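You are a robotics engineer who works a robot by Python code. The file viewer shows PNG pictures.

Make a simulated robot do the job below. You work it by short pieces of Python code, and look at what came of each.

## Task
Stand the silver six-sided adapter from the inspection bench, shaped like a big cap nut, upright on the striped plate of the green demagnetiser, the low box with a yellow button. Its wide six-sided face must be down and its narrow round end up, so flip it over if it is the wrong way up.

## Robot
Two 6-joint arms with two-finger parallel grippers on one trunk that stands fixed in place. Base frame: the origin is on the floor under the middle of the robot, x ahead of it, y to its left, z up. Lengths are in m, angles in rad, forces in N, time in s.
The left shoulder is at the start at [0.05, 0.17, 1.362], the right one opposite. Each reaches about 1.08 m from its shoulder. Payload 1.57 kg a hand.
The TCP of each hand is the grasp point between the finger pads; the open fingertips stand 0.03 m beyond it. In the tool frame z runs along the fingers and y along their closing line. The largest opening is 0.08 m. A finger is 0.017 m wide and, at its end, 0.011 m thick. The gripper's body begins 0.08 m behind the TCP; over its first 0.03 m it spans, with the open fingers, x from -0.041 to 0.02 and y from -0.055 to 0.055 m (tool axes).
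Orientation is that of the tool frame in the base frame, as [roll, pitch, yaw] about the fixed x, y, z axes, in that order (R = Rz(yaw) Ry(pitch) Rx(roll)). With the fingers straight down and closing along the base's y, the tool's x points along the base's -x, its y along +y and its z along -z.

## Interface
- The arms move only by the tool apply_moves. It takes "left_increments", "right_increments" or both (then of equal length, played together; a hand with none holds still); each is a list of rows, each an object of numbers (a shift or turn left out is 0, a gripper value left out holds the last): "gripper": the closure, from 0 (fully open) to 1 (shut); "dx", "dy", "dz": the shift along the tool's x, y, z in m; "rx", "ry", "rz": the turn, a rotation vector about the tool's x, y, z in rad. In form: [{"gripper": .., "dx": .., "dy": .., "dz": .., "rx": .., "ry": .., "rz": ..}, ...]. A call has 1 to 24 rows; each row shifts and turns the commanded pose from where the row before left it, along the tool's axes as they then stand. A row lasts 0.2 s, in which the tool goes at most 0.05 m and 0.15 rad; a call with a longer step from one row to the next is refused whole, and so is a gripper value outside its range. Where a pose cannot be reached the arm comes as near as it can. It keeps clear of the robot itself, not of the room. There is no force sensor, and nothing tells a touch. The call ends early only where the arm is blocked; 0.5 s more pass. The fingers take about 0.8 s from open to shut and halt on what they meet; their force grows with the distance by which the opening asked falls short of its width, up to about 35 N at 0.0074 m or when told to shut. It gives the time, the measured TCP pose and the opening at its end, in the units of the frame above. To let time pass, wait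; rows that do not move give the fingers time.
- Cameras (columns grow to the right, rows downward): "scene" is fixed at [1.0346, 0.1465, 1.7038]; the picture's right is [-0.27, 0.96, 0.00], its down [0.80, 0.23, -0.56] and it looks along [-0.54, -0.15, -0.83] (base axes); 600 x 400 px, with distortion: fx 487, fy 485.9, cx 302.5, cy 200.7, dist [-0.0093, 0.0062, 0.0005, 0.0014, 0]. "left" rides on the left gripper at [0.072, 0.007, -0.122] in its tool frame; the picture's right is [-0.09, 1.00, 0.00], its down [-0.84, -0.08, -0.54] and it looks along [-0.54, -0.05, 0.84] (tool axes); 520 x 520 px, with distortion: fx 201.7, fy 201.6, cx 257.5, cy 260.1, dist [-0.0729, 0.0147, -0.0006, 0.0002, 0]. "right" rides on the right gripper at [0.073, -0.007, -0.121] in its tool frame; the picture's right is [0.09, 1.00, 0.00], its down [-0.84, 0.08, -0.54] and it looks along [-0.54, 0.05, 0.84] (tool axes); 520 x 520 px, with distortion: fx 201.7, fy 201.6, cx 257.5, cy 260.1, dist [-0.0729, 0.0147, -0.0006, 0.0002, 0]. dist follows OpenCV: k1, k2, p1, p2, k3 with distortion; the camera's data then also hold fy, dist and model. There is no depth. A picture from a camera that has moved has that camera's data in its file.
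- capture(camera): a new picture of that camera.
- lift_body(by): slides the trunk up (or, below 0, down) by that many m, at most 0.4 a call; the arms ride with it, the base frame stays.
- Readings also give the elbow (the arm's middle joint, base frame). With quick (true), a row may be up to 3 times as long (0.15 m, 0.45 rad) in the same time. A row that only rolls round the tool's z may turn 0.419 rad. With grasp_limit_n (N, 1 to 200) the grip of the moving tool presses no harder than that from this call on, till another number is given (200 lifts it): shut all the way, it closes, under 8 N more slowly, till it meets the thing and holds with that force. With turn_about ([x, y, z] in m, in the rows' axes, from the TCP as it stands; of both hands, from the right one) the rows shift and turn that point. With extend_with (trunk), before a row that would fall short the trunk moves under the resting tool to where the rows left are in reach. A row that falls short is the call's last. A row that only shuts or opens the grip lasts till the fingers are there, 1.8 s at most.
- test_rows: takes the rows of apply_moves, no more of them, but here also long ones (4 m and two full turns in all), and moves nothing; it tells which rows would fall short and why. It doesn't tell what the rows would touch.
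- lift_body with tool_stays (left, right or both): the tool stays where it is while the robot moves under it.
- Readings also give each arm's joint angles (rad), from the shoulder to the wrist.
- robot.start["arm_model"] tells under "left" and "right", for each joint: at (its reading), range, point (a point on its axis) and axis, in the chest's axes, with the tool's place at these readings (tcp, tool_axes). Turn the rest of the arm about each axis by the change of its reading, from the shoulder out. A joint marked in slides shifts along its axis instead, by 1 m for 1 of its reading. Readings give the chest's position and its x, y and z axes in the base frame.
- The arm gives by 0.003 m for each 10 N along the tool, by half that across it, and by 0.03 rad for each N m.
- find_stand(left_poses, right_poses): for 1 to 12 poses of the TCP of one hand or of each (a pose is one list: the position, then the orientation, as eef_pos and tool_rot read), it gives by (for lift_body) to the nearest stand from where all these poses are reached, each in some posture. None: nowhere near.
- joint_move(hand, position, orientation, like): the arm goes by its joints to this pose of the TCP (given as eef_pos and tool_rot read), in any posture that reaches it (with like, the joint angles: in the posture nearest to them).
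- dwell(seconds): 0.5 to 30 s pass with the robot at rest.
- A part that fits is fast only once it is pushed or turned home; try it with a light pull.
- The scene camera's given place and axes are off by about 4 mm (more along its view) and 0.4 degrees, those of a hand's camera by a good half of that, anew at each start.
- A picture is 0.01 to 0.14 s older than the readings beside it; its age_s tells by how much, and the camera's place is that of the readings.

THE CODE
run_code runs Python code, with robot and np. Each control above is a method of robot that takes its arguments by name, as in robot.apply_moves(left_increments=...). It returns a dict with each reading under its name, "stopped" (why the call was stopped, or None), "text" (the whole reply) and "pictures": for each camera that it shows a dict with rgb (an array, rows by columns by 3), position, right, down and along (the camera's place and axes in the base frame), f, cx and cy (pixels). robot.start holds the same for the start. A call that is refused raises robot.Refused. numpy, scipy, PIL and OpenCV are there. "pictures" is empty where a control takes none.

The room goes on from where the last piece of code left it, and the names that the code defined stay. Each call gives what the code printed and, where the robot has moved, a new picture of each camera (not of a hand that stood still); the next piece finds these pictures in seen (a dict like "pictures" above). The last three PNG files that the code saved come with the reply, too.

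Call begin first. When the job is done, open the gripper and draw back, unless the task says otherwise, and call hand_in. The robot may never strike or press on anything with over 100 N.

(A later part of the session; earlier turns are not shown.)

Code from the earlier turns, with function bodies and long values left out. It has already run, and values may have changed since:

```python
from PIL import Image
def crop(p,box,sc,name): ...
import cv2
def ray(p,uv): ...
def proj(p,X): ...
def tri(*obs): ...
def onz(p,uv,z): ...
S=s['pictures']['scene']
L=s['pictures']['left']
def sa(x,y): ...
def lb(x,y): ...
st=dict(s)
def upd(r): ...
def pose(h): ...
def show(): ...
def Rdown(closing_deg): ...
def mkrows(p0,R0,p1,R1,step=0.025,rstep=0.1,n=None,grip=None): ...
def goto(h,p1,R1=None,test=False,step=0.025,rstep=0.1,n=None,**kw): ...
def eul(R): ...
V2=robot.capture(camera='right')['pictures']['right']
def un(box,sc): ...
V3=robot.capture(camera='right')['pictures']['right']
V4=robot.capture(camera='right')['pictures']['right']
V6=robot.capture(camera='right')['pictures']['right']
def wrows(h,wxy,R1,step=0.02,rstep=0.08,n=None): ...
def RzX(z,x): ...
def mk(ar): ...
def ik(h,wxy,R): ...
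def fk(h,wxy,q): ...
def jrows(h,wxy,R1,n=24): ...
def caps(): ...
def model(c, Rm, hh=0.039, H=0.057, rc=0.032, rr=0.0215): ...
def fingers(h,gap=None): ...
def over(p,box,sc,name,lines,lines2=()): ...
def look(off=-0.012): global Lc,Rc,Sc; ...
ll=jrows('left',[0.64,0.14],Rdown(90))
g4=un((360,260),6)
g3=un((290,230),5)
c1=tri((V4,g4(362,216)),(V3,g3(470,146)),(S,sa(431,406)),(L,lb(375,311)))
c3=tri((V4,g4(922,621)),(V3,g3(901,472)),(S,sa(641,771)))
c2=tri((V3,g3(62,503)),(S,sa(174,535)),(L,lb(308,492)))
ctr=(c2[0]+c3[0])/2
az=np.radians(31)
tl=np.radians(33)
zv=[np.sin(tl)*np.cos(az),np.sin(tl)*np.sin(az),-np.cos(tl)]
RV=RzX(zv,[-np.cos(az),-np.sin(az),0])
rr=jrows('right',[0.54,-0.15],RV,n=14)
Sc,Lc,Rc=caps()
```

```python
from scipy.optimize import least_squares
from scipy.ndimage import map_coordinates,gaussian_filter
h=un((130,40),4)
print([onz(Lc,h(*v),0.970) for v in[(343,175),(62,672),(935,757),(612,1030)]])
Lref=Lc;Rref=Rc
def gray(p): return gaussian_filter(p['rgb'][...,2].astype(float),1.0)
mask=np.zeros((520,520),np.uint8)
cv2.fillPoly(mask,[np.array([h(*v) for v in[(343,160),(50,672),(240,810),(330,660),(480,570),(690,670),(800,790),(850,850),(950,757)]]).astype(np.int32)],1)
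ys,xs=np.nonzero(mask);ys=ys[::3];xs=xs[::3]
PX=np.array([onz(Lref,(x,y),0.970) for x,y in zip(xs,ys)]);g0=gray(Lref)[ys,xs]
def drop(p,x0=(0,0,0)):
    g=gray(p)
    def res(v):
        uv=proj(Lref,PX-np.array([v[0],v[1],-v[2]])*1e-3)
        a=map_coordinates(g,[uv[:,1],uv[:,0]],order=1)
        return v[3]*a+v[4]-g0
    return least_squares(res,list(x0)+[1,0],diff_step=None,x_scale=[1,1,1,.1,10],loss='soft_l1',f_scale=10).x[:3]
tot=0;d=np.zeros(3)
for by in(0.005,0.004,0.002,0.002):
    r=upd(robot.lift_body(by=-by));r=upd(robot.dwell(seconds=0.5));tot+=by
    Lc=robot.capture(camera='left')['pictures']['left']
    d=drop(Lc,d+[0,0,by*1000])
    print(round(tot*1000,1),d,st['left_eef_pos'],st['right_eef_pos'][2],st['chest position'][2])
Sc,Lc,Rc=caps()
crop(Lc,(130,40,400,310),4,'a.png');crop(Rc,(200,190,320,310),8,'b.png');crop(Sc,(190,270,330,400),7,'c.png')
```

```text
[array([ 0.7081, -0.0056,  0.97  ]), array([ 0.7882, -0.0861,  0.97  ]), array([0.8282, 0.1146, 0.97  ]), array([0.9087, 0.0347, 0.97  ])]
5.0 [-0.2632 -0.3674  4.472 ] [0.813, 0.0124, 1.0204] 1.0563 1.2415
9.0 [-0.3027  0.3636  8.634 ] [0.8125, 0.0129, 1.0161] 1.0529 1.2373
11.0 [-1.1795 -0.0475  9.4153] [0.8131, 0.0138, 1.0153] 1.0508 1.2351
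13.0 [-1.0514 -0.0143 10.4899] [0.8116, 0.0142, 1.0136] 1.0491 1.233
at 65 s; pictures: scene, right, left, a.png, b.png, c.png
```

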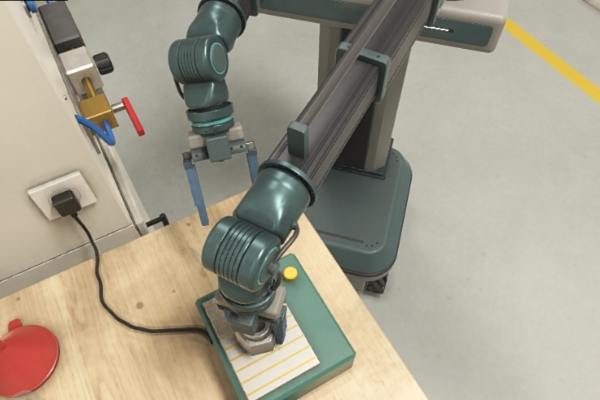

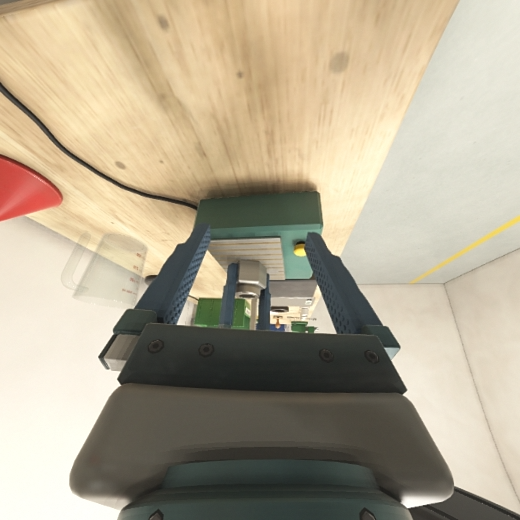

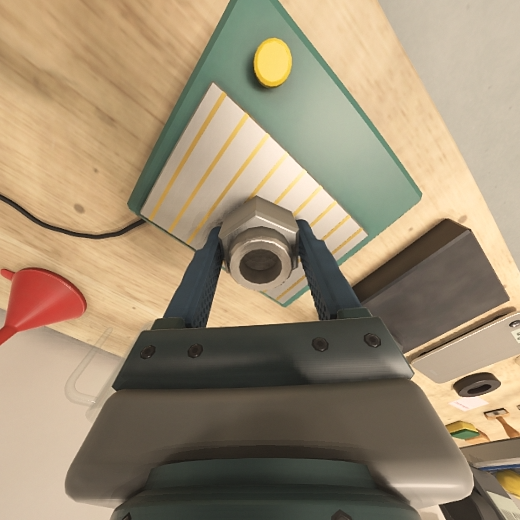

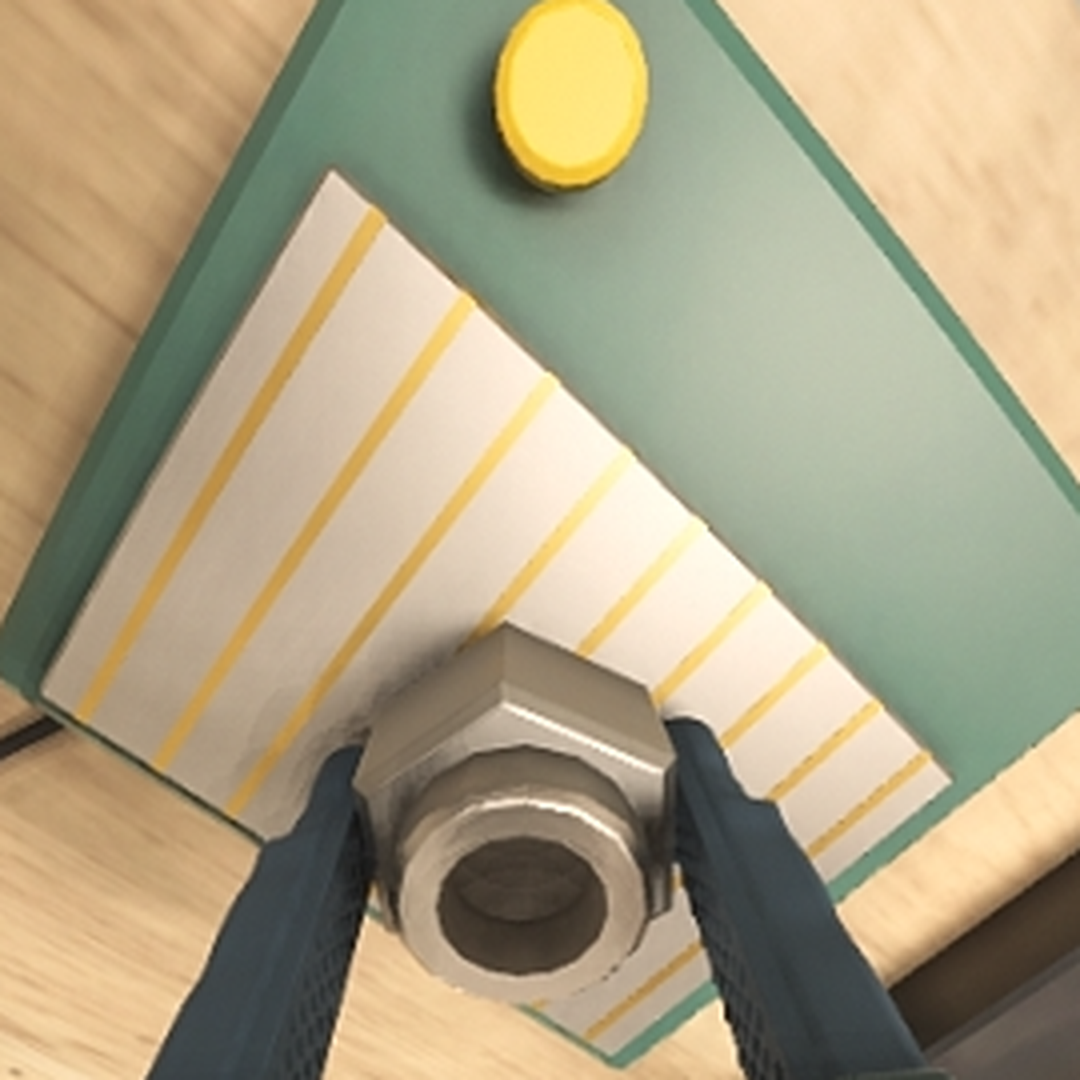

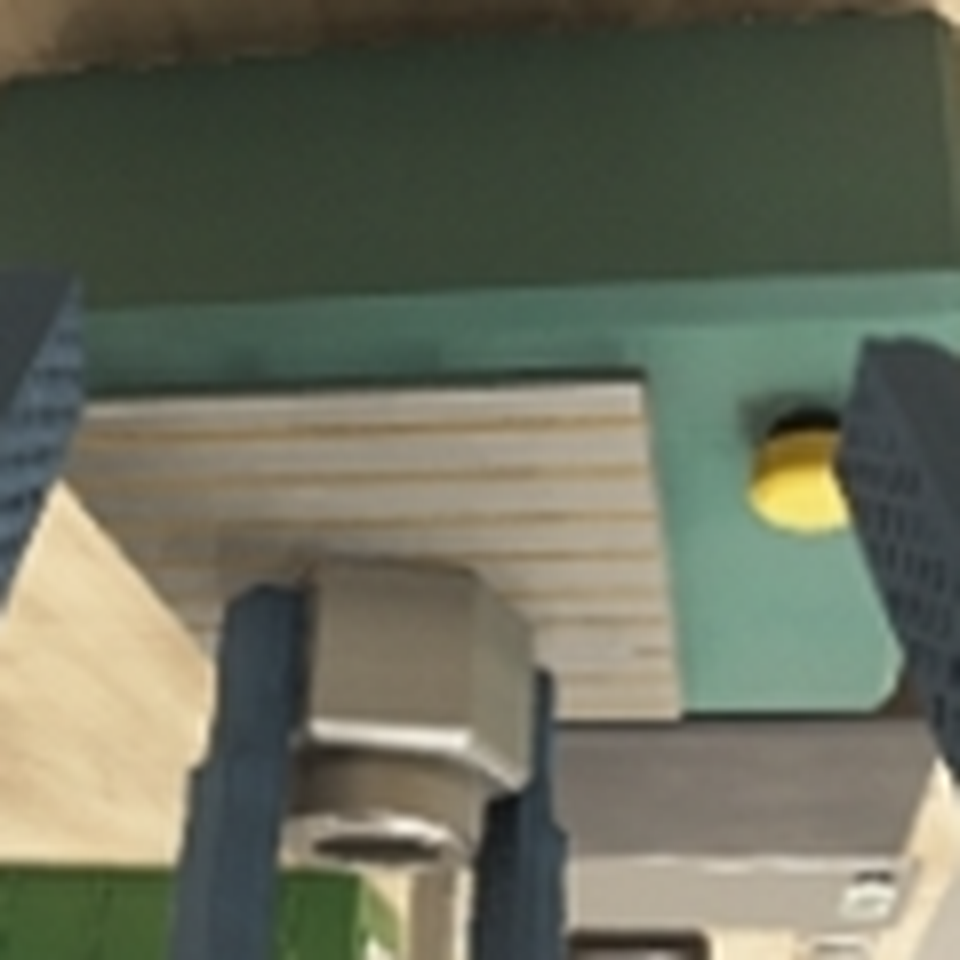

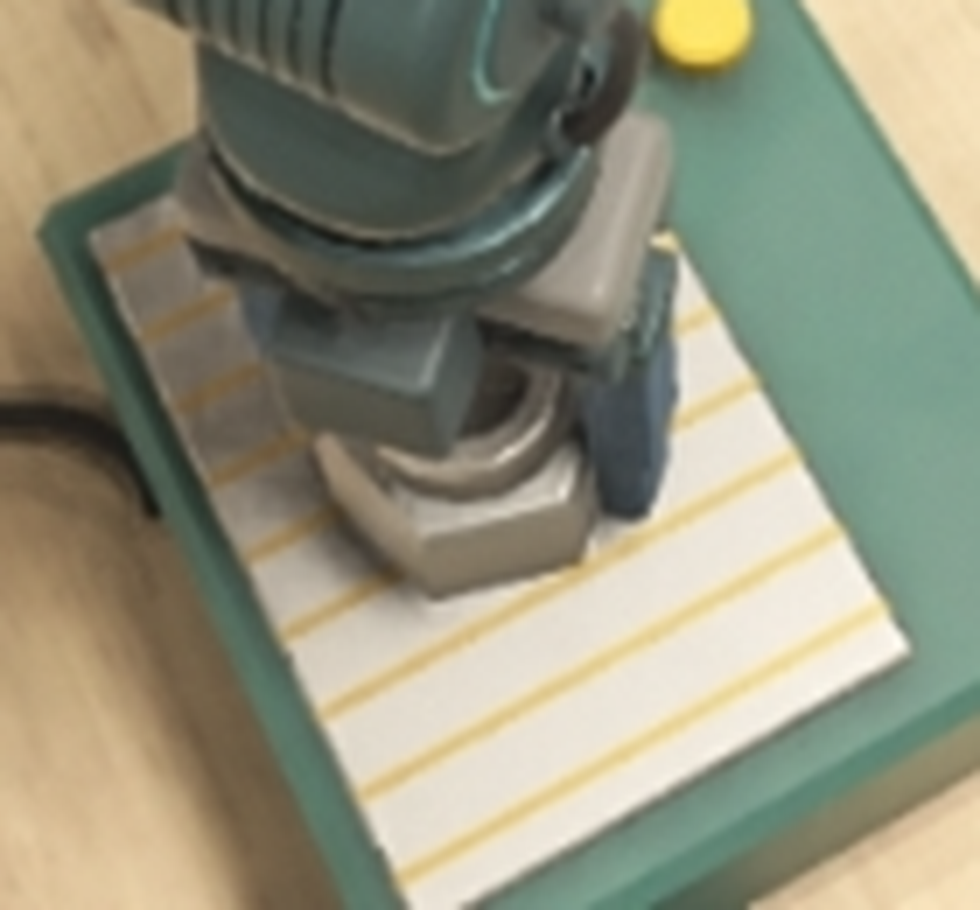

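```python
r=upd(robot.apply_moves(left_increments=[{'gripper':0.36},{'gripper':0.3},{'gripper':0.24},{'gripper':0.12},{'gripper':0.0},{}]))
r=upd(robot.dwell(seconds=0.5))
show()
Lo=robot.capture(camera='left')['pictures']['left']
if st['left_finger_gap']>0.075:
    r=upd(robot.lift_body(by=0.03))
    r=upd(robot.lift_body(by=0.07))
    r=upd(robot.dwell(seconds=0.5))
show()
Sc,Lc,Rc=caps()
crop(Lo,(130,40,400,310),4,'a.png');crop(Lc,(130,60,400,310),4,'b.png');crop(Rc,(190,140,330,280),7,'c.png')
```

```text
left [0.8119, 0.0144, 1.0112] [3.136, -0.001, -3.14] gap 0.0801 [-0.204, 0.0, 0.188, 0.188, -0.005, -1.573, 0.206]
right [0.6415, -0.088, 1.0489] [-3.136, 0.579, -2.593] gap 0.0799 [-0.042, 0.0, 0.044, 0.044, 0.302, -1.068, -0.583]
chest [0.001, 0.0005, 1.2339] t 68.1
left [0.813, 0.0153, 1.1123] [3.136, -0.001, -3.14] gap 0.0801 [-0.204, 0.0, 0.188, 0.188, -0.005, -1.573, 0.206]
right [0.6418, -0.088, 1.1481] [-3.136, 0.581, -2.593] gap 0.0799 [-0.042, 0.0, 0.044, 0.044, 0.304, -1.066, -0.583]
chest [0.0022, 0.0001, 1.3323] t 71.0
at 71 s; pictures: scene, right, left, a.png, b.png, c.png
```

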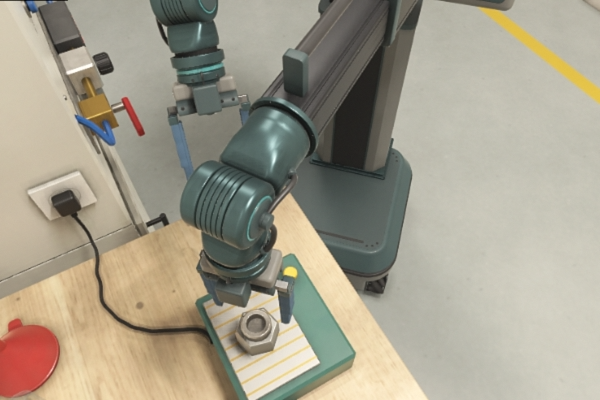

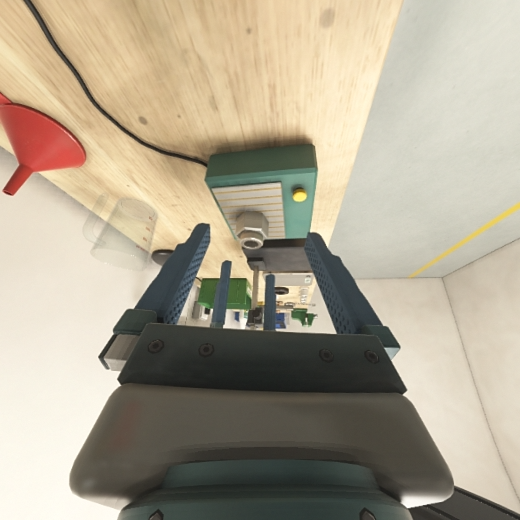

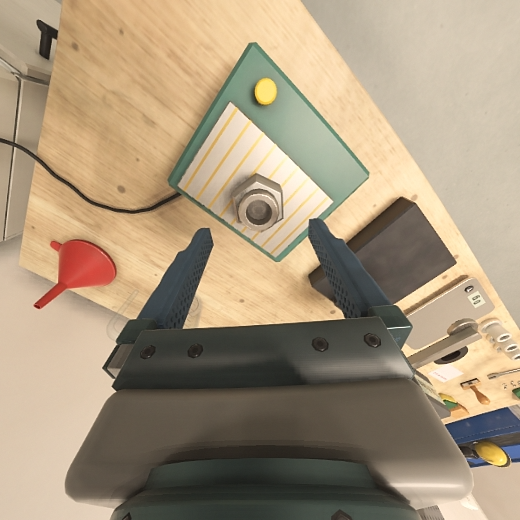

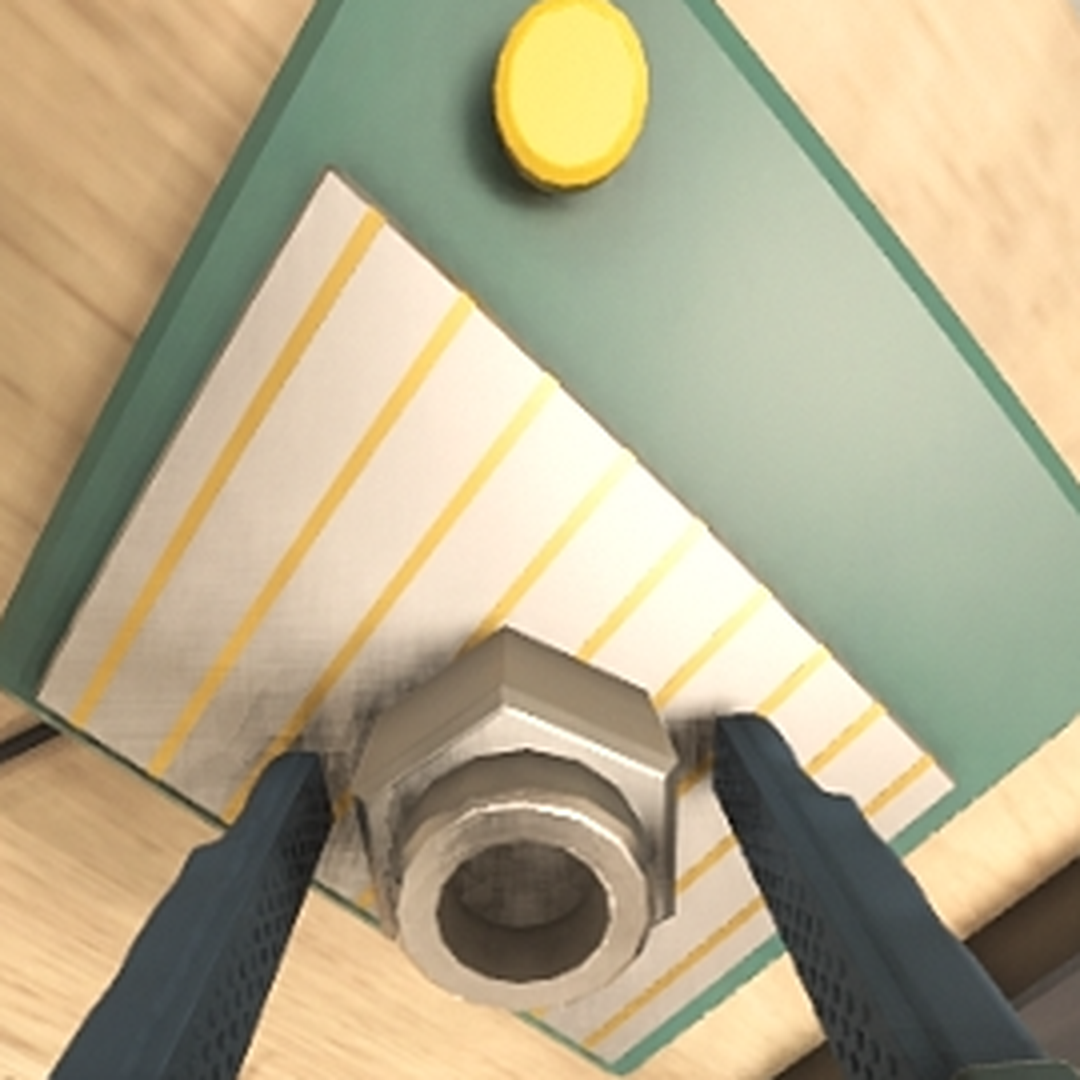

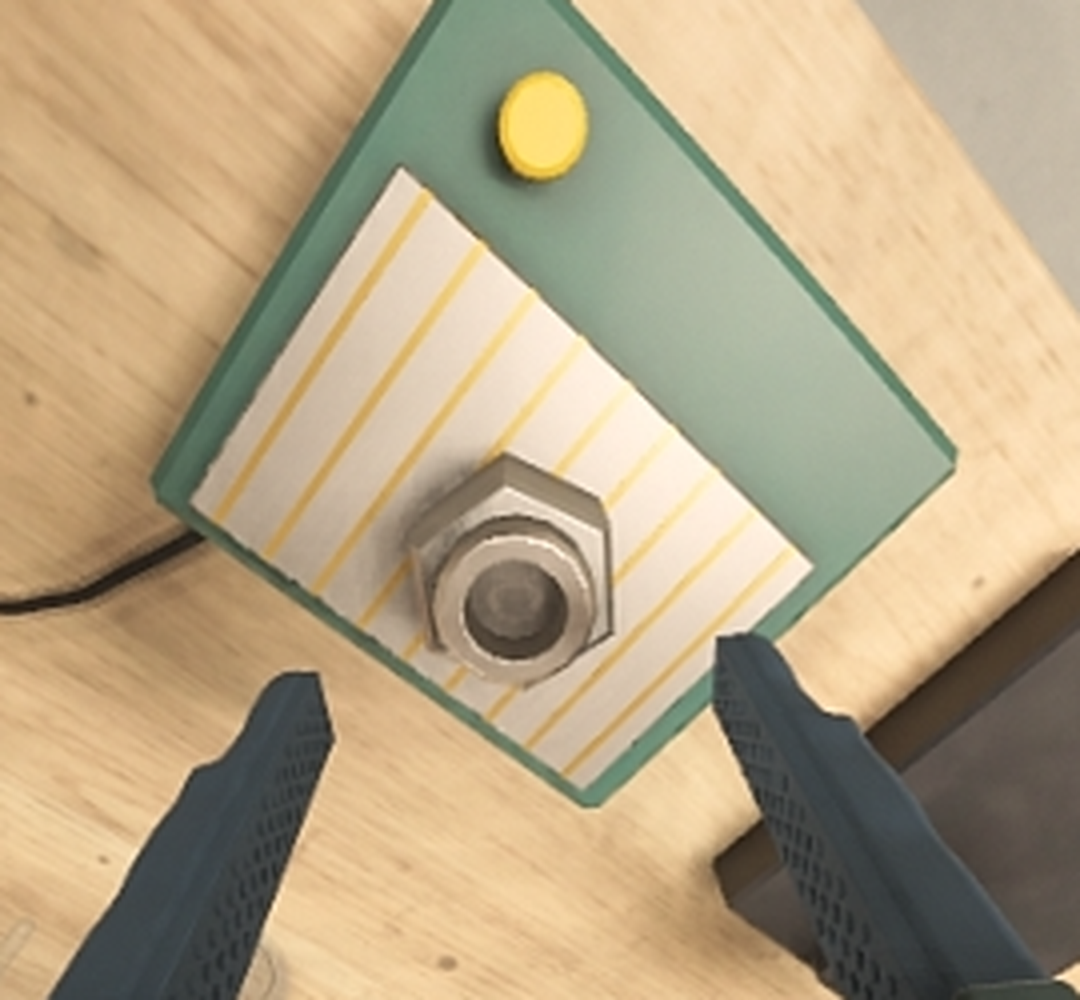

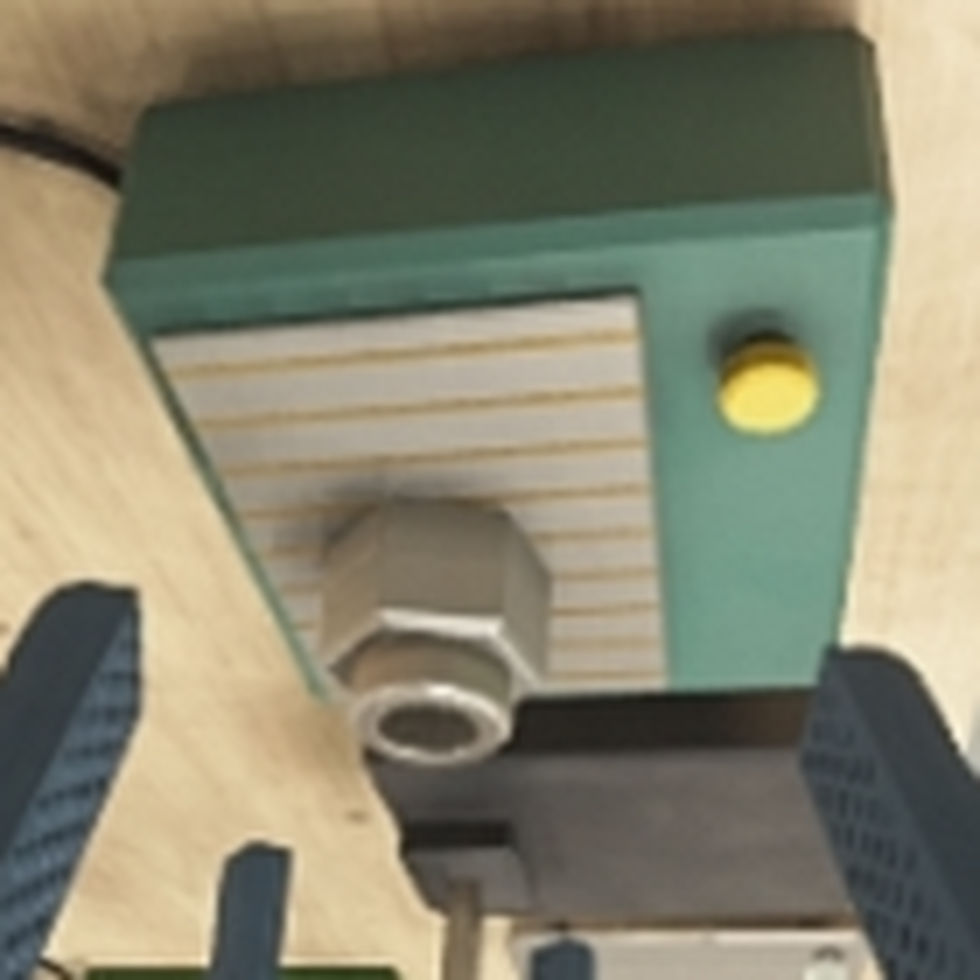

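```python
r=upd(robot.apply_moves(left_increments=jrows('left',[0.62,0.22],Rdown(90),n=16),right_increments=jrows('right',[0.49,-0.16],Rdown(90),n=16)))
r=upd(robot.dwell(seconds=2))
show()
Sc,Lc,Rc=caps()
im=np.hstack([S['rgb'],Sc['rgb']]);Image.fromarray(im).save('a.png')
crop(Sc,(160,170,380,400),4,'b.png');crop(Lc,(30,150,250,350),4,'c.png')
```

```text
left [0.6213, 0.2171, 1.1124] [-3.141, -0.003, -3.139] gap 0.0801 [0.086, 0.0, 0.086, 0.086, 0.0, -1.573, -0.084]
right [0.4901, -0.1588, 1.1133] [3.14, -0.002, 3.139] gap 0.0799 [-0.023, 0.0, 0.019, 0.019, 0.002, -1.574, 0.024]
chest [0.0015, 0.0006, 1.3333] t 76.7
at 77 s; pictures: scene, right, left, a.png, b.png, c.png
```

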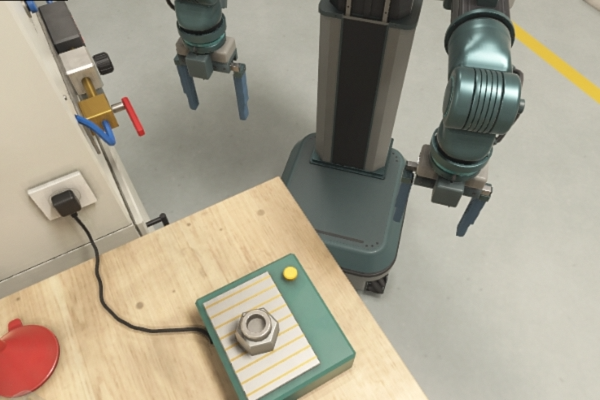

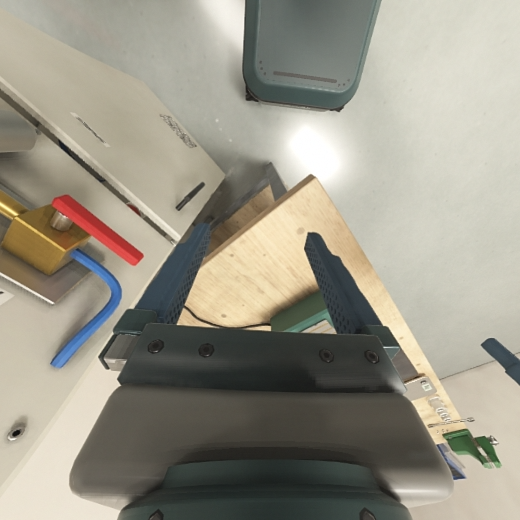

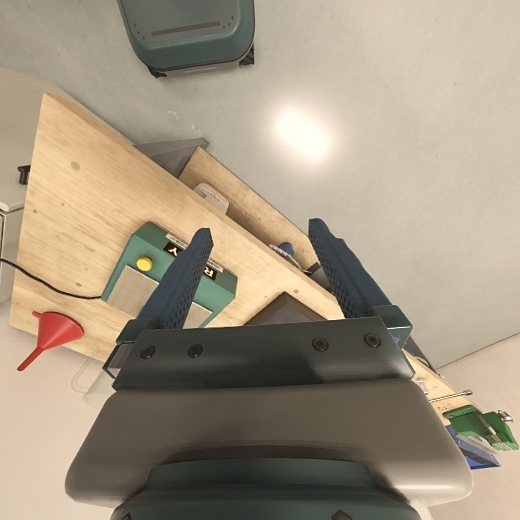

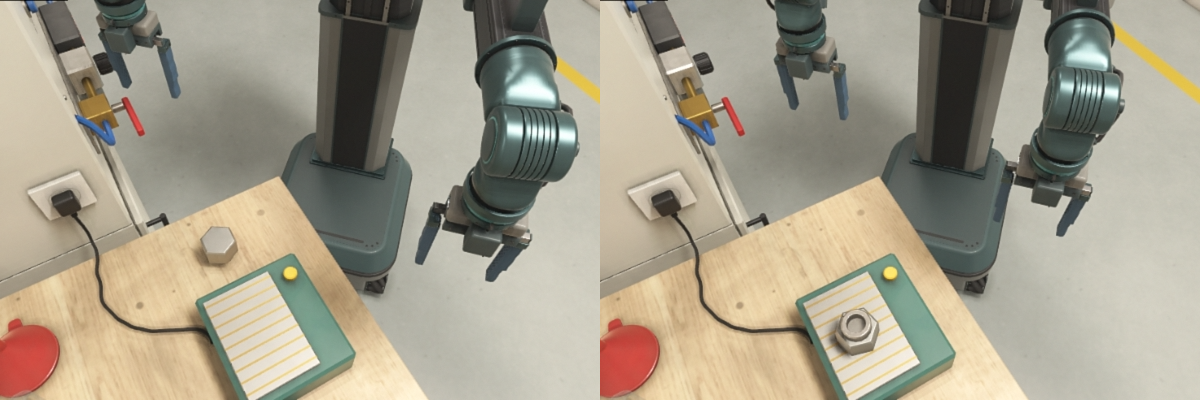

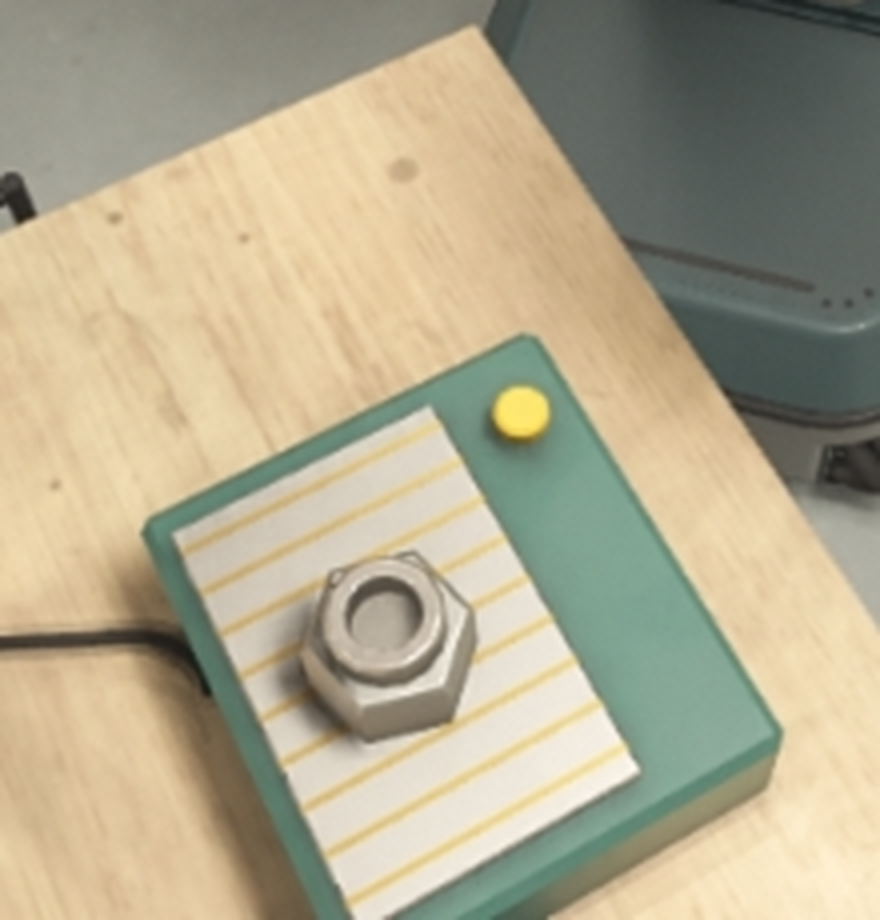

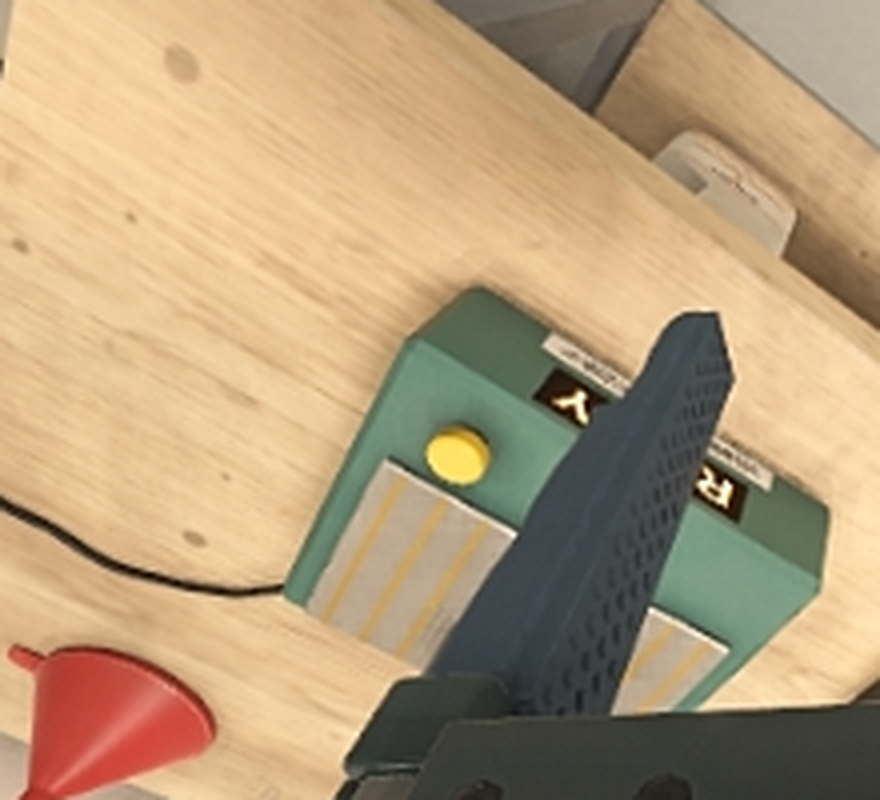

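Request:
hand_in()

```text
Handed in.
```

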